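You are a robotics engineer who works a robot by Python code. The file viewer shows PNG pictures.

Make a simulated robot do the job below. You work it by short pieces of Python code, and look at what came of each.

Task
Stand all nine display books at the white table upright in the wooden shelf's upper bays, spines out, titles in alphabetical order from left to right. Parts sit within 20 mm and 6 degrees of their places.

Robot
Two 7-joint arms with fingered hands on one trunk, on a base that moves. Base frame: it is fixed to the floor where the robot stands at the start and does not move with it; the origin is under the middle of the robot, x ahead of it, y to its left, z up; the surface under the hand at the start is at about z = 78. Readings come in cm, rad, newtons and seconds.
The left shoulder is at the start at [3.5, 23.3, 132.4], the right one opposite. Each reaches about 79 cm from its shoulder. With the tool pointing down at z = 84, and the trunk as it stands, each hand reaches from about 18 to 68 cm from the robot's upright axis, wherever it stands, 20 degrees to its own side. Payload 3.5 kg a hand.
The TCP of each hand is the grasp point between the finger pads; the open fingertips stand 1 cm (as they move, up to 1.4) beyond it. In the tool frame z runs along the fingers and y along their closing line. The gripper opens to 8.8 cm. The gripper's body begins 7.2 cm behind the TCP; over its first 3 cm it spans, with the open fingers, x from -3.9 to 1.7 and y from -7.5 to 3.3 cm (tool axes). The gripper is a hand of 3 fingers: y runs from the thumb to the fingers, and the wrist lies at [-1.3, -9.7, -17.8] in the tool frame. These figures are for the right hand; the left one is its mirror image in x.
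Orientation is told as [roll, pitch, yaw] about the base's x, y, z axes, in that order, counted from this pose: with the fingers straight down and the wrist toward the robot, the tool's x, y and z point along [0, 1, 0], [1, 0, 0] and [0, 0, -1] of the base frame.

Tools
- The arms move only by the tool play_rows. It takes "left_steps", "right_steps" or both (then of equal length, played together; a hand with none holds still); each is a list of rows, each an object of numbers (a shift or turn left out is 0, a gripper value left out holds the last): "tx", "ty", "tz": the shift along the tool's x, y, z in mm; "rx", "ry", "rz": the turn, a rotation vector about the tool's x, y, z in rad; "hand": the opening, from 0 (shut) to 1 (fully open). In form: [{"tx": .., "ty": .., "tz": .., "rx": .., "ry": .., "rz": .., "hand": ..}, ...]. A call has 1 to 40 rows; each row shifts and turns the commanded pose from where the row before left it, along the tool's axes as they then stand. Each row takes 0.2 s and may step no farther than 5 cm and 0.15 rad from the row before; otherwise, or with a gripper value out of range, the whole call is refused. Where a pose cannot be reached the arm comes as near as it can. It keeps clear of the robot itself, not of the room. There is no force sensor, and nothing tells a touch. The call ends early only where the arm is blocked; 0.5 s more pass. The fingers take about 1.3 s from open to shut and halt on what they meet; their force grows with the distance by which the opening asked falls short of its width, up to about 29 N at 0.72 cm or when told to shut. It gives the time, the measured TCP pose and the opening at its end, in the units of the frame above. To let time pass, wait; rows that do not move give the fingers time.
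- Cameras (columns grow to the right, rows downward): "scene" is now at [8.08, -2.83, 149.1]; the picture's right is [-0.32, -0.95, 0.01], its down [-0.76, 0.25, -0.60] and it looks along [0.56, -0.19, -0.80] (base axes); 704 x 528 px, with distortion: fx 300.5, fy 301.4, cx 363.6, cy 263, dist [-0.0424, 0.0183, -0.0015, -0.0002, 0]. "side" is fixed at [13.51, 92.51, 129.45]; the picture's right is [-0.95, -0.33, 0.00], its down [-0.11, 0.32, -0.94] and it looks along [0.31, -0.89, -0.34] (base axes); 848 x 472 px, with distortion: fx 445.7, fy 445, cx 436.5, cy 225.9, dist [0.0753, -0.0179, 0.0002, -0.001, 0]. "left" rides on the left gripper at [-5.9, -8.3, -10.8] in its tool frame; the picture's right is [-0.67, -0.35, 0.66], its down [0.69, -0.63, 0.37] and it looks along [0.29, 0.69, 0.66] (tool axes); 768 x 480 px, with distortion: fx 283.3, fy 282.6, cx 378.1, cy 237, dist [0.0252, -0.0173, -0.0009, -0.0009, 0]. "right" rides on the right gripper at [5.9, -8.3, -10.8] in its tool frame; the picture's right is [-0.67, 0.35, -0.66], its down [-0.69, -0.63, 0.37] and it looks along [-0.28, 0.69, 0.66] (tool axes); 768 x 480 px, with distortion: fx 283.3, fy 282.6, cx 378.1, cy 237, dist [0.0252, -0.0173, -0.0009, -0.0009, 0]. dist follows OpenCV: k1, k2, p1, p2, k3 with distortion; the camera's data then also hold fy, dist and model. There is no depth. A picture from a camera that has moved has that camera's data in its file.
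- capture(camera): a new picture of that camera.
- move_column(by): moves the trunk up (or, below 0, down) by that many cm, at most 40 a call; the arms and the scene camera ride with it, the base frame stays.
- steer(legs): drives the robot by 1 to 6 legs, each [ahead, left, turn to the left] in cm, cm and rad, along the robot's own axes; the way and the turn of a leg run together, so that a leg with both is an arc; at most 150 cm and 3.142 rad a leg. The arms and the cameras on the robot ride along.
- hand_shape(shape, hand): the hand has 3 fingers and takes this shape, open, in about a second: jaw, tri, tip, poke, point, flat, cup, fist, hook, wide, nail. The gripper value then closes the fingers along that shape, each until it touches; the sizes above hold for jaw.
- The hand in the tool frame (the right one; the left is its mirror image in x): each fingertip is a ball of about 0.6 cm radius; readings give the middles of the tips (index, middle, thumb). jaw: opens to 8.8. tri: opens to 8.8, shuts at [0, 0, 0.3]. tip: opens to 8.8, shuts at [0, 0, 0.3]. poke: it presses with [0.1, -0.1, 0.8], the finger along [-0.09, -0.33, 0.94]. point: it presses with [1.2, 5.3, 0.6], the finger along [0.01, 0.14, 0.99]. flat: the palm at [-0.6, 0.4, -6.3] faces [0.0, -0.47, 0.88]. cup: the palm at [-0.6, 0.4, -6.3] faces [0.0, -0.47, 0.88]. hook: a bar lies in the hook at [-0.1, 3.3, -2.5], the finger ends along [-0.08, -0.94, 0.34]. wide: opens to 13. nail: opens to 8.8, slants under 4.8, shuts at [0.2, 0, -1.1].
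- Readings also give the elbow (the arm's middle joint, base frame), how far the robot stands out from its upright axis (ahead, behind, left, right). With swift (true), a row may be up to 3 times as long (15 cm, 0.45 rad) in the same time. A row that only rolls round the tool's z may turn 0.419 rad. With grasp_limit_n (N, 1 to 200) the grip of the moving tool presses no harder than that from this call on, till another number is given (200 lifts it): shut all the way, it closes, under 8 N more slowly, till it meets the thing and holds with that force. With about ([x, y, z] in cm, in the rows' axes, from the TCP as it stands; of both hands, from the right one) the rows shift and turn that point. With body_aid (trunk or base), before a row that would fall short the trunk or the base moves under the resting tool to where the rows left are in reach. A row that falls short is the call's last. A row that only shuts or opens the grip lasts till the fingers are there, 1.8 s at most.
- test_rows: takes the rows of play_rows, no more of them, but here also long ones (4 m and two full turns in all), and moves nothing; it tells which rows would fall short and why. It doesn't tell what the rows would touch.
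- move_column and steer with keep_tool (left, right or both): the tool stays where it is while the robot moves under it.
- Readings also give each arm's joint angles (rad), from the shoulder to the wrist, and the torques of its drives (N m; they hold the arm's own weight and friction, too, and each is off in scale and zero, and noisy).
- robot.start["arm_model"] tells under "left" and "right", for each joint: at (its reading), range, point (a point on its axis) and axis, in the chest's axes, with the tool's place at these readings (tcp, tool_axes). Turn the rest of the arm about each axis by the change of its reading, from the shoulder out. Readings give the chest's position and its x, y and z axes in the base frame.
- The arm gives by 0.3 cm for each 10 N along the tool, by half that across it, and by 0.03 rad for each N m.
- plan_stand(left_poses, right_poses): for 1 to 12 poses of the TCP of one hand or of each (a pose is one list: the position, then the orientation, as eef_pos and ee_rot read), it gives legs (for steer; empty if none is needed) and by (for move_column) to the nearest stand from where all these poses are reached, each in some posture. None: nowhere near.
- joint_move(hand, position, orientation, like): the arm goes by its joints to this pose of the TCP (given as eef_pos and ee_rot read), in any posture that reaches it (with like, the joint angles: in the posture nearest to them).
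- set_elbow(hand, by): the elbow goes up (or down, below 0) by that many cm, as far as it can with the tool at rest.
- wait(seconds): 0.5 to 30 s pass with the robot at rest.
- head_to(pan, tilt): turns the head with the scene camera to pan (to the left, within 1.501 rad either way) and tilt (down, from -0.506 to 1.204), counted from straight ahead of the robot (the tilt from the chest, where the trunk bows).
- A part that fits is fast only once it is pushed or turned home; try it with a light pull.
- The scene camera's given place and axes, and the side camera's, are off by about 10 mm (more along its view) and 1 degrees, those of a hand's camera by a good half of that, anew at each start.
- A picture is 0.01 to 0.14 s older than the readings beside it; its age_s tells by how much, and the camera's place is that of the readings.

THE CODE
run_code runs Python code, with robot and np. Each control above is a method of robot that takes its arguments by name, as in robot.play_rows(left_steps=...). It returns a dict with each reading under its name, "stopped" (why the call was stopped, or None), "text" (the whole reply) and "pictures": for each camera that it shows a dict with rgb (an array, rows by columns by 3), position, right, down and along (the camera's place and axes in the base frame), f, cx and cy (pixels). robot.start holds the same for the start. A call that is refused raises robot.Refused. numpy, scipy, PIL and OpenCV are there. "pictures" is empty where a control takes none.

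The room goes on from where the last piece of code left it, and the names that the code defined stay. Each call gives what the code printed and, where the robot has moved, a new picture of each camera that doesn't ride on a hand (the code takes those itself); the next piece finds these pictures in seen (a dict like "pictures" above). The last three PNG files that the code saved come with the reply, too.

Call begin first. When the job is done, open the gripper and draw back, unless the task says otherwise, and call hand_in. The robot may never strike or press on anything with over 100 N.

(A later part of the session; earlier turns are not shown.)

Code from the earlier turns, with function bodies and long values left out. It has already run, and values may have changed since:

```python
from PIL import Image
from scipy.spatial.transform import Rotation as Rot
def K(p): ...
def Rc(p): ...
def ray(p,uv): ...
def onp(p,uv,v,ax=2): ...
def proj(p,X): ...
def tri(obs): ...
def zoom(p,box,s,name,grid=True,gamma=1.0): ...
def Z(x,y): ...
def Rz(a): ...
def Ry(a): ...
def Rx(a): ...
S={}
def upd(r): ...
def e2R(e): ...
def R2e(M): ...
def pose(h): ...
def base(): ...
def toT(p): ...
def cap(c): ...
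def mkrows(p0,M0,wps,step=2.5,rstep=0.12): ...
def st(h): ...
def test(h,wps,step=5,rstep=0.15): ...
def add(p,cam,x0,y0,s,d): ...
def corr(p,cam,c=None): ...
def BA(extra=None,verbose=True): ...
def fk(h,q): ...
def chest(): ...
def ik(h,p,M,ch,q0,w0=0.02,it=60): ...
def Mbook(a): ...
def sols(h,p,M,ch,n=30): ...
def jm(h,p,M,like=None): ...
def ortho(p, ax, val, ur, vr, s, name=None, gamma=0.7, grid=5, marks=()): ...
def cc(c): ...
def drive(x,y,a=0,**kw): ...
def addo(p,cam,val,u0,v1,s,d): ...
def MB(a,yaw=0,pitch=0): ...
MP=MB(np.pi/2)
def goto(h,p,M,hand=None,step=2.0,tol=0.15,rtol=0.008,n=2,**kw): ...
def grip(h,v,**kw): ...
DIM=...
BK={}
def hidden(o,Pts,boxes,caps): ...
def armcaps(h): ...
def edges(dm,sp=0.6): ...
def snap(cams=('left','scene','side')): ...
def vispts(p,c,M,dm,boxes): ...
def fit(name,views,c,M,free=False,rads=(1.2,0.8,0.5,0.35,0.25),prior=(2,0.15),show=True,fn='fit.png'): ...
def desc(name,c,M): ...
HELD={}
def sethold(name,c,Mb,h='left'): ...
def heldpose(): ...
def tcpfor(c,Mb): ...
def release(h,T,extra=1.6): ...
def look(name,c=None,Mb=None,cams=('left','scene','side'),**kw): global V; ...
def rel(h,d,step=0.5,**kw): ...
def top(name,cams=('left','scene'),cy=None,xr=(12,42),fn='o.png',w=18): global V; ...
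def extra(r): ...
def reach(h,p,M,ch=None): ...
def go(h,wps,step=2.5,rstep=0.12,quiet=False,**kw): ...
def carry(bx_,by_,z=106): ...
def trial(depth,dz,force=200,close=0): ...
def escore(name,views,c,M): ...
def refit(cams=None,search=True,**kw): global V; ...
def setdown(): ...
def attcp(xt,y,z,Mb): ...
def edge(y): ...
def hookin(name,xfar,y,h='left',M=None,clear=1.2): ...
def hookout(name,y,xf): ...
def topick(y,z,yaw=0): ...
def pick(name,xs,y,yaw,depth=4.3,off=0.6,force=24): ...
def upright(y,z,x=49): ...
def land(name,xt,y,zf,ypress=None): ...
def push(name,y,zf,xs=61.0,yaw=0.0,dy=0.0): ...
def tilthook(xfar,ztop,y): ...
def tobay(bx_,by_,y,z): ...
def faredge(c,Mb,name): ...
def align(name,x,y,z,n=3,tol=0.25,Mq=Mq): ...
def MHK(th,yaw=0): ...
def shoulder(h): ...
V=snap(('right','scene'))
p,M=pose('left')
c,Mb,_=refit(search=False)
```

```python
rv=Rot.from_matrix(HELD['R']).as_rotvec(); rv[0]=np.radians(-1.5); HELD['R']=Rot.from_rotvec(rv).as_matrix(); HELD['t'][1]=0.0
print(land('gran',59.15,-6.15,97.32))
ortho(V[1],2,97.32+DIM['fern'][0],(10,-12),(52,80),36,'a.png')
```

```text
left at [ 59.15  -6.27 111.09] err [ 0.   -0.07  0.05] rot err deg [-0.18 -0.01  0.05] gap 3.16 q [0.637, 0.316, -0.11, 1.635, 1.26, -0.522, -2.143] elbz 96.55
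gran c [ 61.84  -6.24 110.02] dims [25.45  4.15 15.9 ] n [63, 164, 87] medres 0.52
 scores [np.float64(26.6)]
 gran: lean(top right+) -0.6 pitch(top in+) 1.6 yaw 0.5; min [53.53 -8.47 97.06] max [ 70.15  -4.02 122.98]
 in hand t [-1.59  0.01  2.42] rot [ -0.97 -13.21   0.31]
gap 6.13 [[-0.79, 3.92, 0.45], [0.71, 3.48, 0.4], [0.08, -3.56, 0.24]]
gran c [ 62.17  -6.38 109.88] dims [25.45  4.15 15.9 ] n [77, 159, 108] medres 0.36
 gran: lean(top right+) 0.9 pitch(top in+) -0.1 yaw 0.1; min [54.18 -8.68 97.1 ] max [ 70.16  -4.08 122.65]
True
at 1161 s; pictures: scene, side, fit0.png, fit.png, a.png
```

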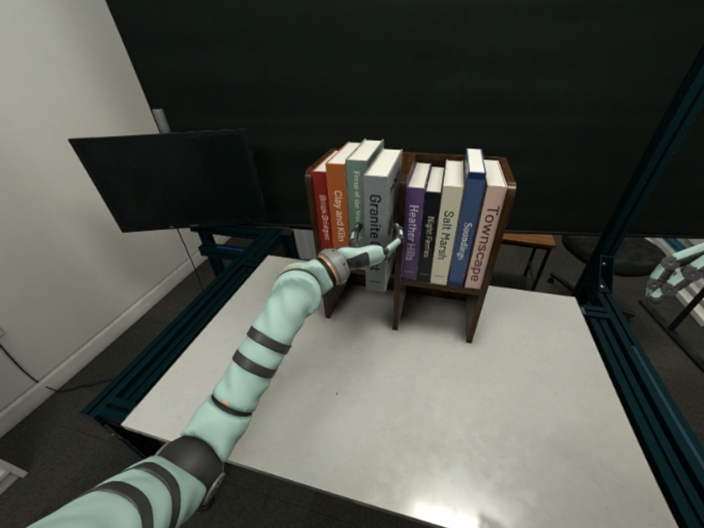

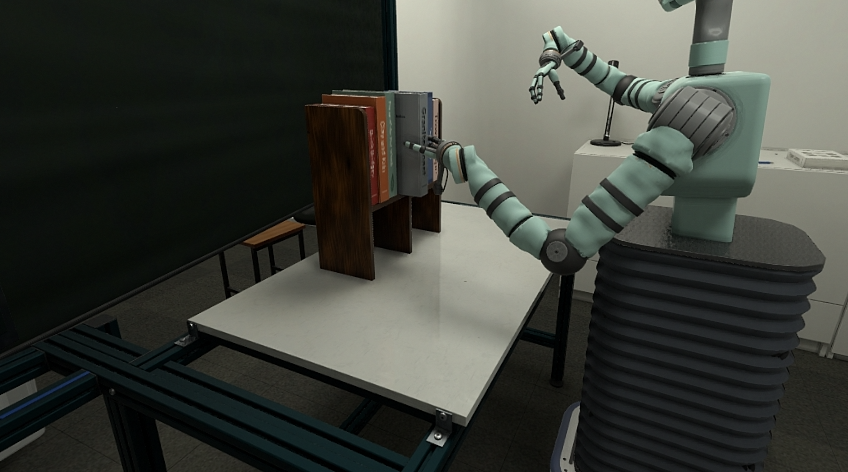

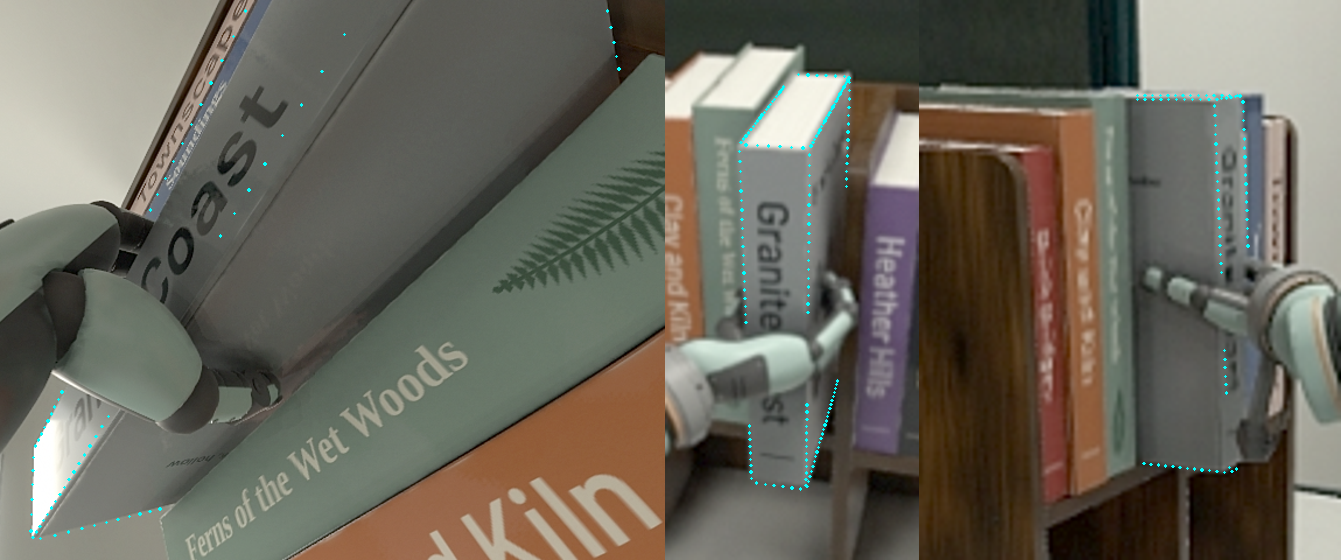

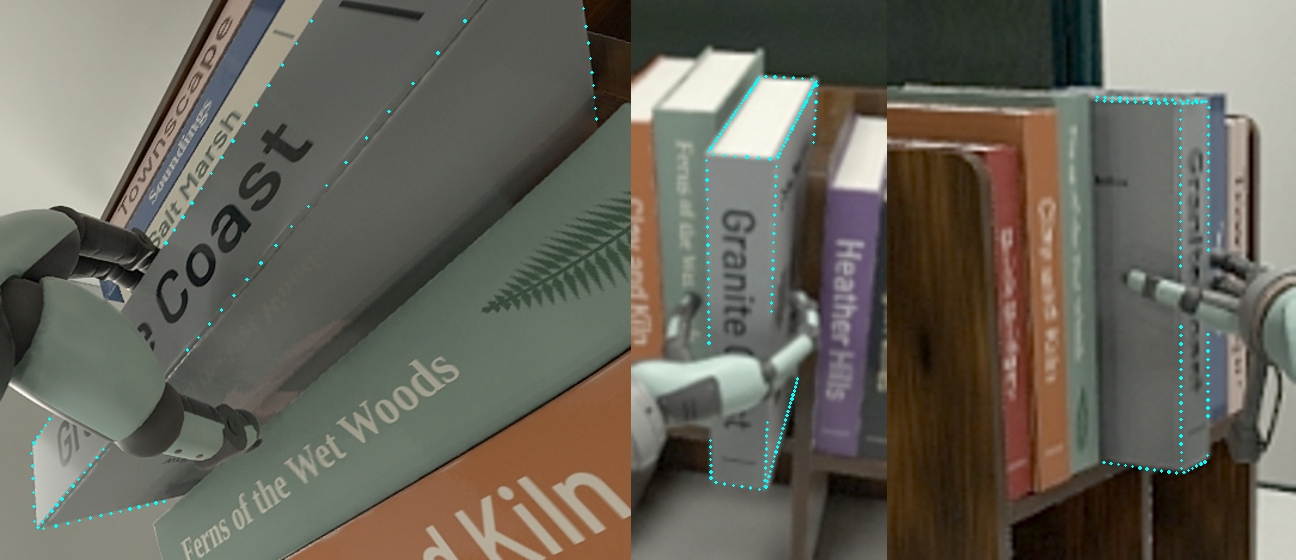

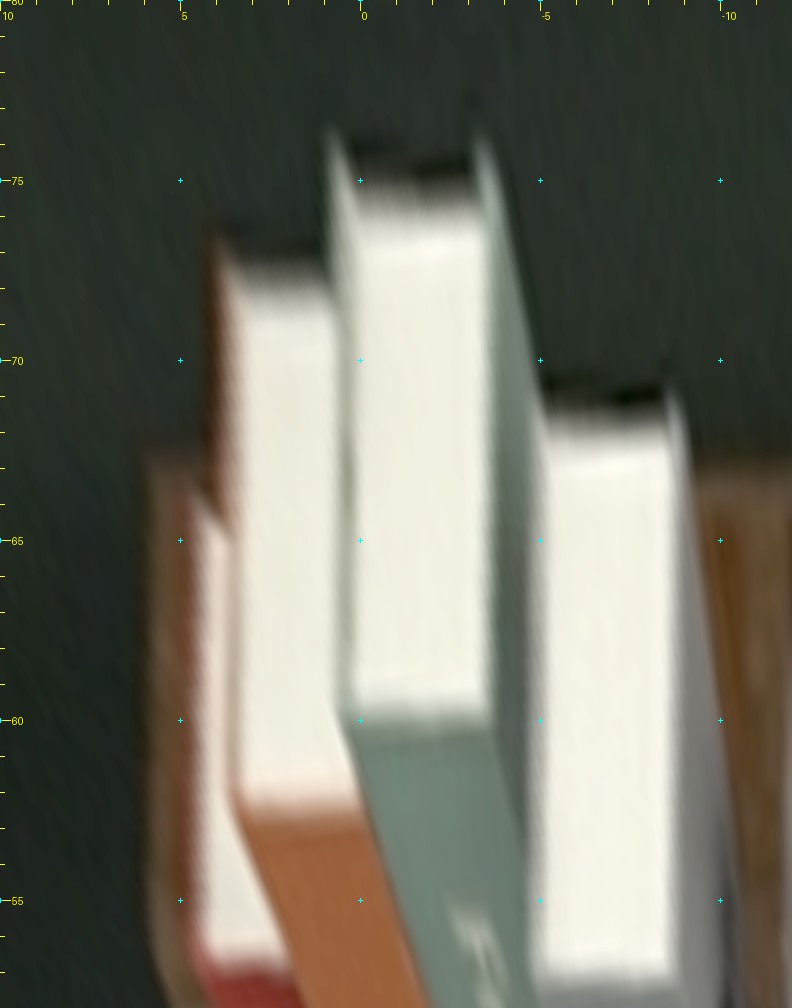

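```python
push('gran',-6.3,97.32,xs=60.25)
Image.fromarray(np.hstack([np.array(ortho(v,0,60.2,(10,-14),(92,126),22)) for v in V[:2]])).save('a.png')
ortho(V[1],2,97.32+DIM['gran'][0],(10,-12),(52,80),30,'b.png')
```

```text
gap 1.05 [[-0.82, 0.97, 0.34], [0.74, 1.09, 0.32], [-0.02, -1.08, 0.24]] None [ 51.02  -6.54 101.63]
left at [ 52.02  -6.36 101.57] err [-0.2  -0.06 -0.05] rot err deg [-0.29 -0.07  0.1 ] gap 1.05 q [0.377, 0.276, -0.122, 1.845, 1.127, -0.695, -1.89] elbz 92.34
[ 59.28  -6.17 101.62] [11.8, 1.38, 2.19, 5.83, 0.12, 0.39, 0.1]
gran c [ 68.2   -6.45 109.9 ] dims [25.45  4.15 15.9 ] n [83, 164, 103] medres 0.29
 gran: lean(top right+) 0.3 pitch(top in+) -0.2 yaw 0.7; min [60.2  -8.65 97.14] max [ 76.2   -4.26 122.66]
at 1175 s; pictures: scene, side, fit.png, a.png, b.png
```

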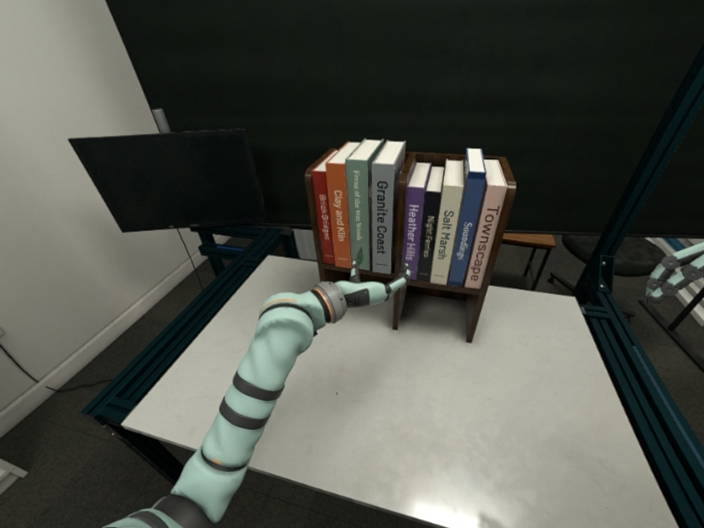

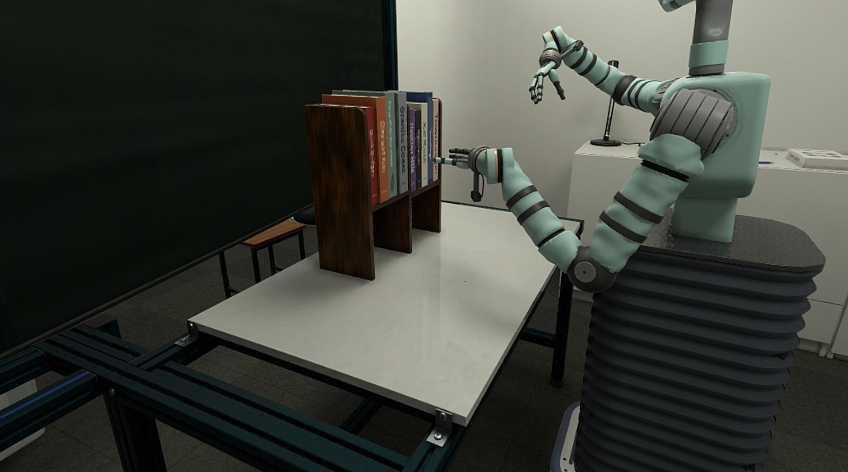

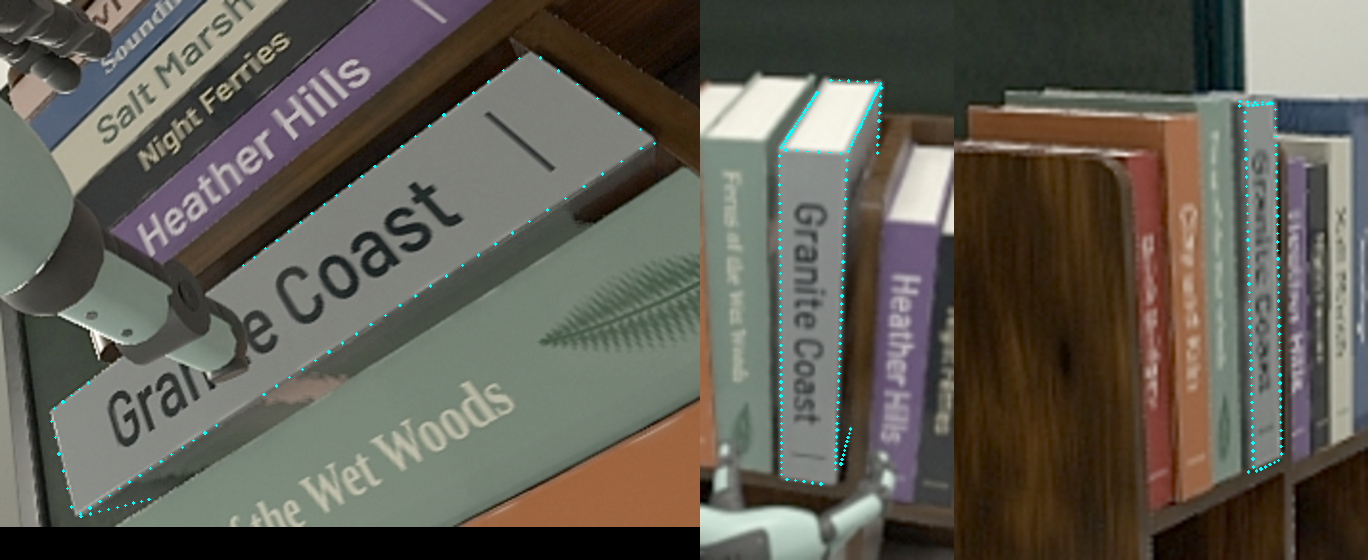

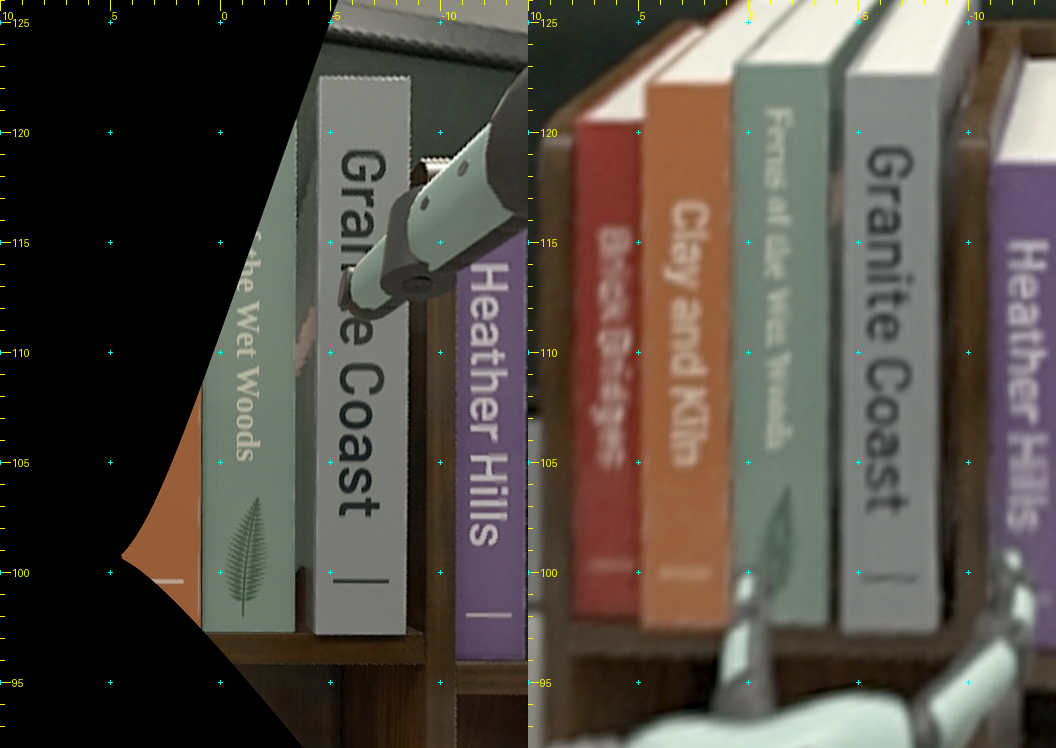

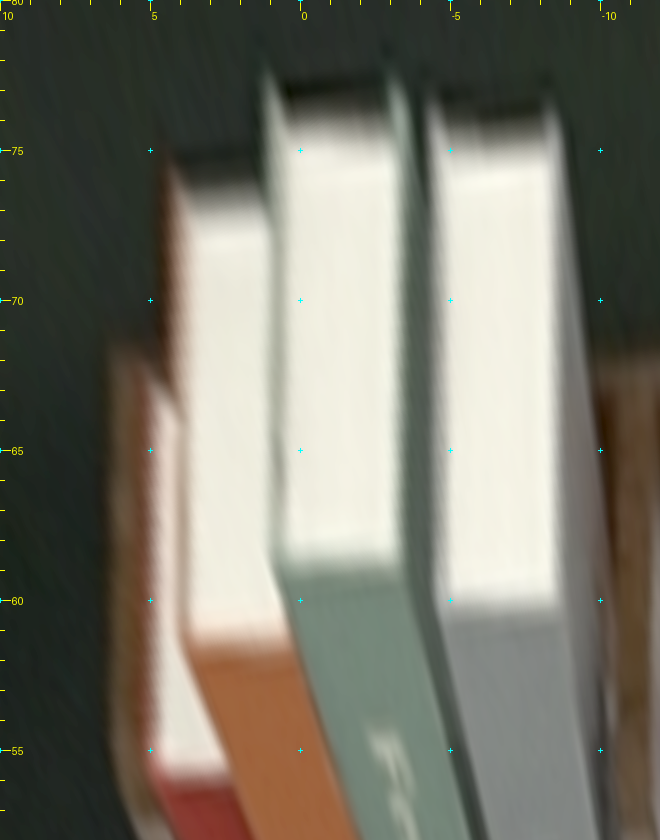

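```python
b=base()
go('left',[([40,0,106],Ry(0.3)@MP,1.0),([b[0]+44,b[1]+30,104],Ry(0.8)@MP,1.0)],step=2.5,rstep=0.1,quiet=True); st('left')
drive(-9,-10)
upd(robot.head_to(pan=0.0,tilt=0.4)); upd(robot.wait(seconds=3))
V=snap(('scene','side','left'))
import io,contextlib
for n in ['brick','clay','fern','gran','heath','night','salt','sound','town']:
    c0,M0=BK[n]
    if n=='fern': c0=np.array([68.05,-1.35,c0[2]]); M0=MP
    with contextlib.redirect_stdout(io.StringIO()): c,Mb,dm=fit(n,V,c0,M0,show=False,rads=(0.35,0.25,0.2))
    desc(n,c,Mb)
ortho(V[0],0,60.7,(13,-33),(90,127),26,'a.png')
zoom(V[1],(280,70,470,290),4,'b.png',grid=False,gamma=.7)
```

```text
left p [ 36.84  10.02 103.88] x [ 0.71 -0.01  0.7 ] y [-0.01 -1.   -0.  ] z [ 0.7  -0.01 -0.71] gap 8.81 q [0.18, 0.927, 0.253, 2.185, 1.901, -1.501, -0.888] elb [  2.65  28.54 102.1 ]
base [-8.43 -9.51 -0.01]
 brick: lean(top right+) 0.2 pitch(top in+) -0.2 yaw -0.9; min [60.48  4.47 97.4 ] max [ 75.29   8.25 120.32]
 clay: lean(top right+) 0.3 pitch(top in+) 0.0 yaw 0.4; min [60.47  0.83 97.35] max [ 75.83   4.93 122.28]
 fern: lean(top right+) 0.1 pitch(top in+) 0.2 yaw -0.1; min [60.55 -3.62 97.44] max [ 75.95   0.84 123.29]
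 gran: lean(top right+) 0.0 pitch(top in+) -0.4 yaw 0.3; min [60.19 -8.63 97.27] max [ 76.25  -4.47 122.82]
 heath: lean(top right+) 0.2 pitch(top in+) -0.1 yaw -0.5; min [ 61.08 -14.66  95.89] max [ 76.   -11.02 118.32]
 night: lean(top right+) -0.2 pitch(top in+) -0.2 yaw 0.5; min [ 60.95 -17.6   95.88] max [ 75.39 -14.36 117.74]
 salt: lean(top right+) 0.1 pitch(top in+) 0.3 yaw -0.3; min [ 60.62 -21.32  95.9 ] max [ 75.72 -17.57 119.47]
 sound: lean(top right+) 0.5 pitch(top in+) 0.0 yaw -0.4; min [ 60.66 -24.79  95.99] max [ 75.06 -21.32 122.17]
 town: lean(top right+) -0.1 pitch(top in+) -0.2 yaw -0.1; min [ 60.91 -28.76  95.82] max [ 75.72 -25.33 119.87]
at 1187 s; pictures: scene, side, a.png, b.png
```

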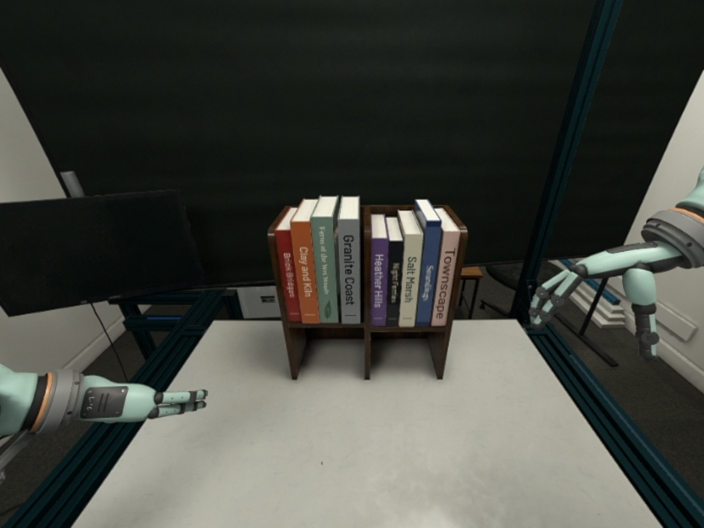

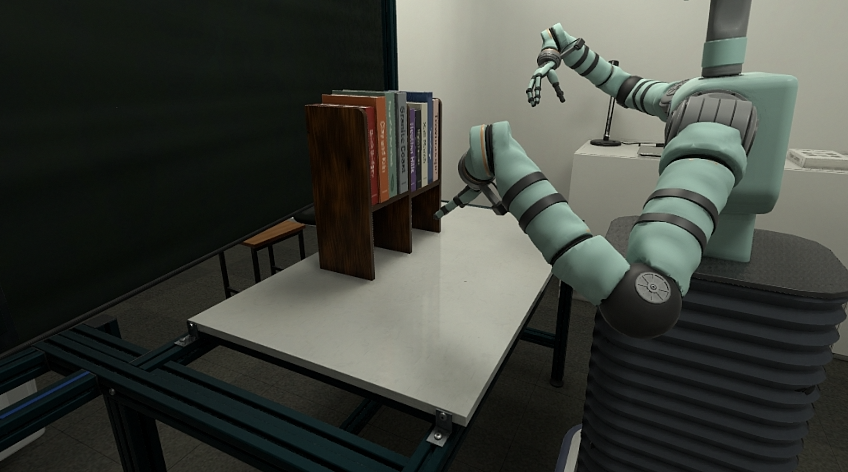

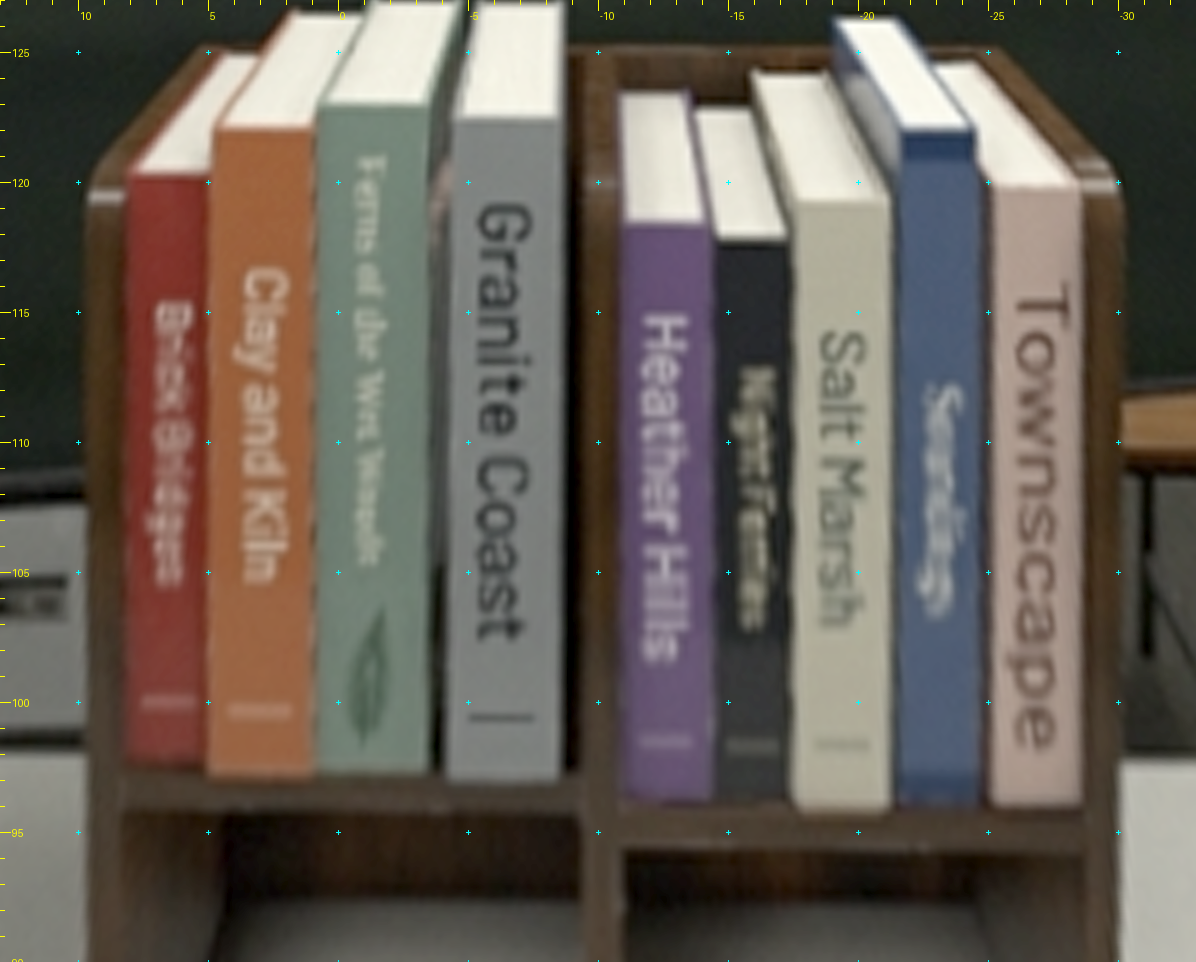

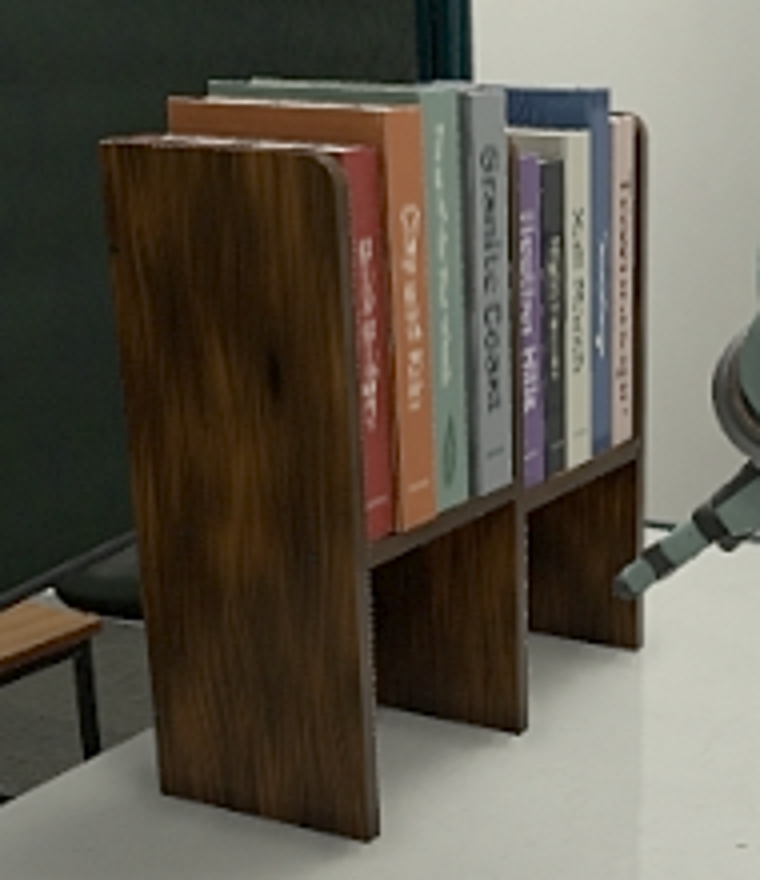

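Request:
hand_in()

```text
Handed in.
```

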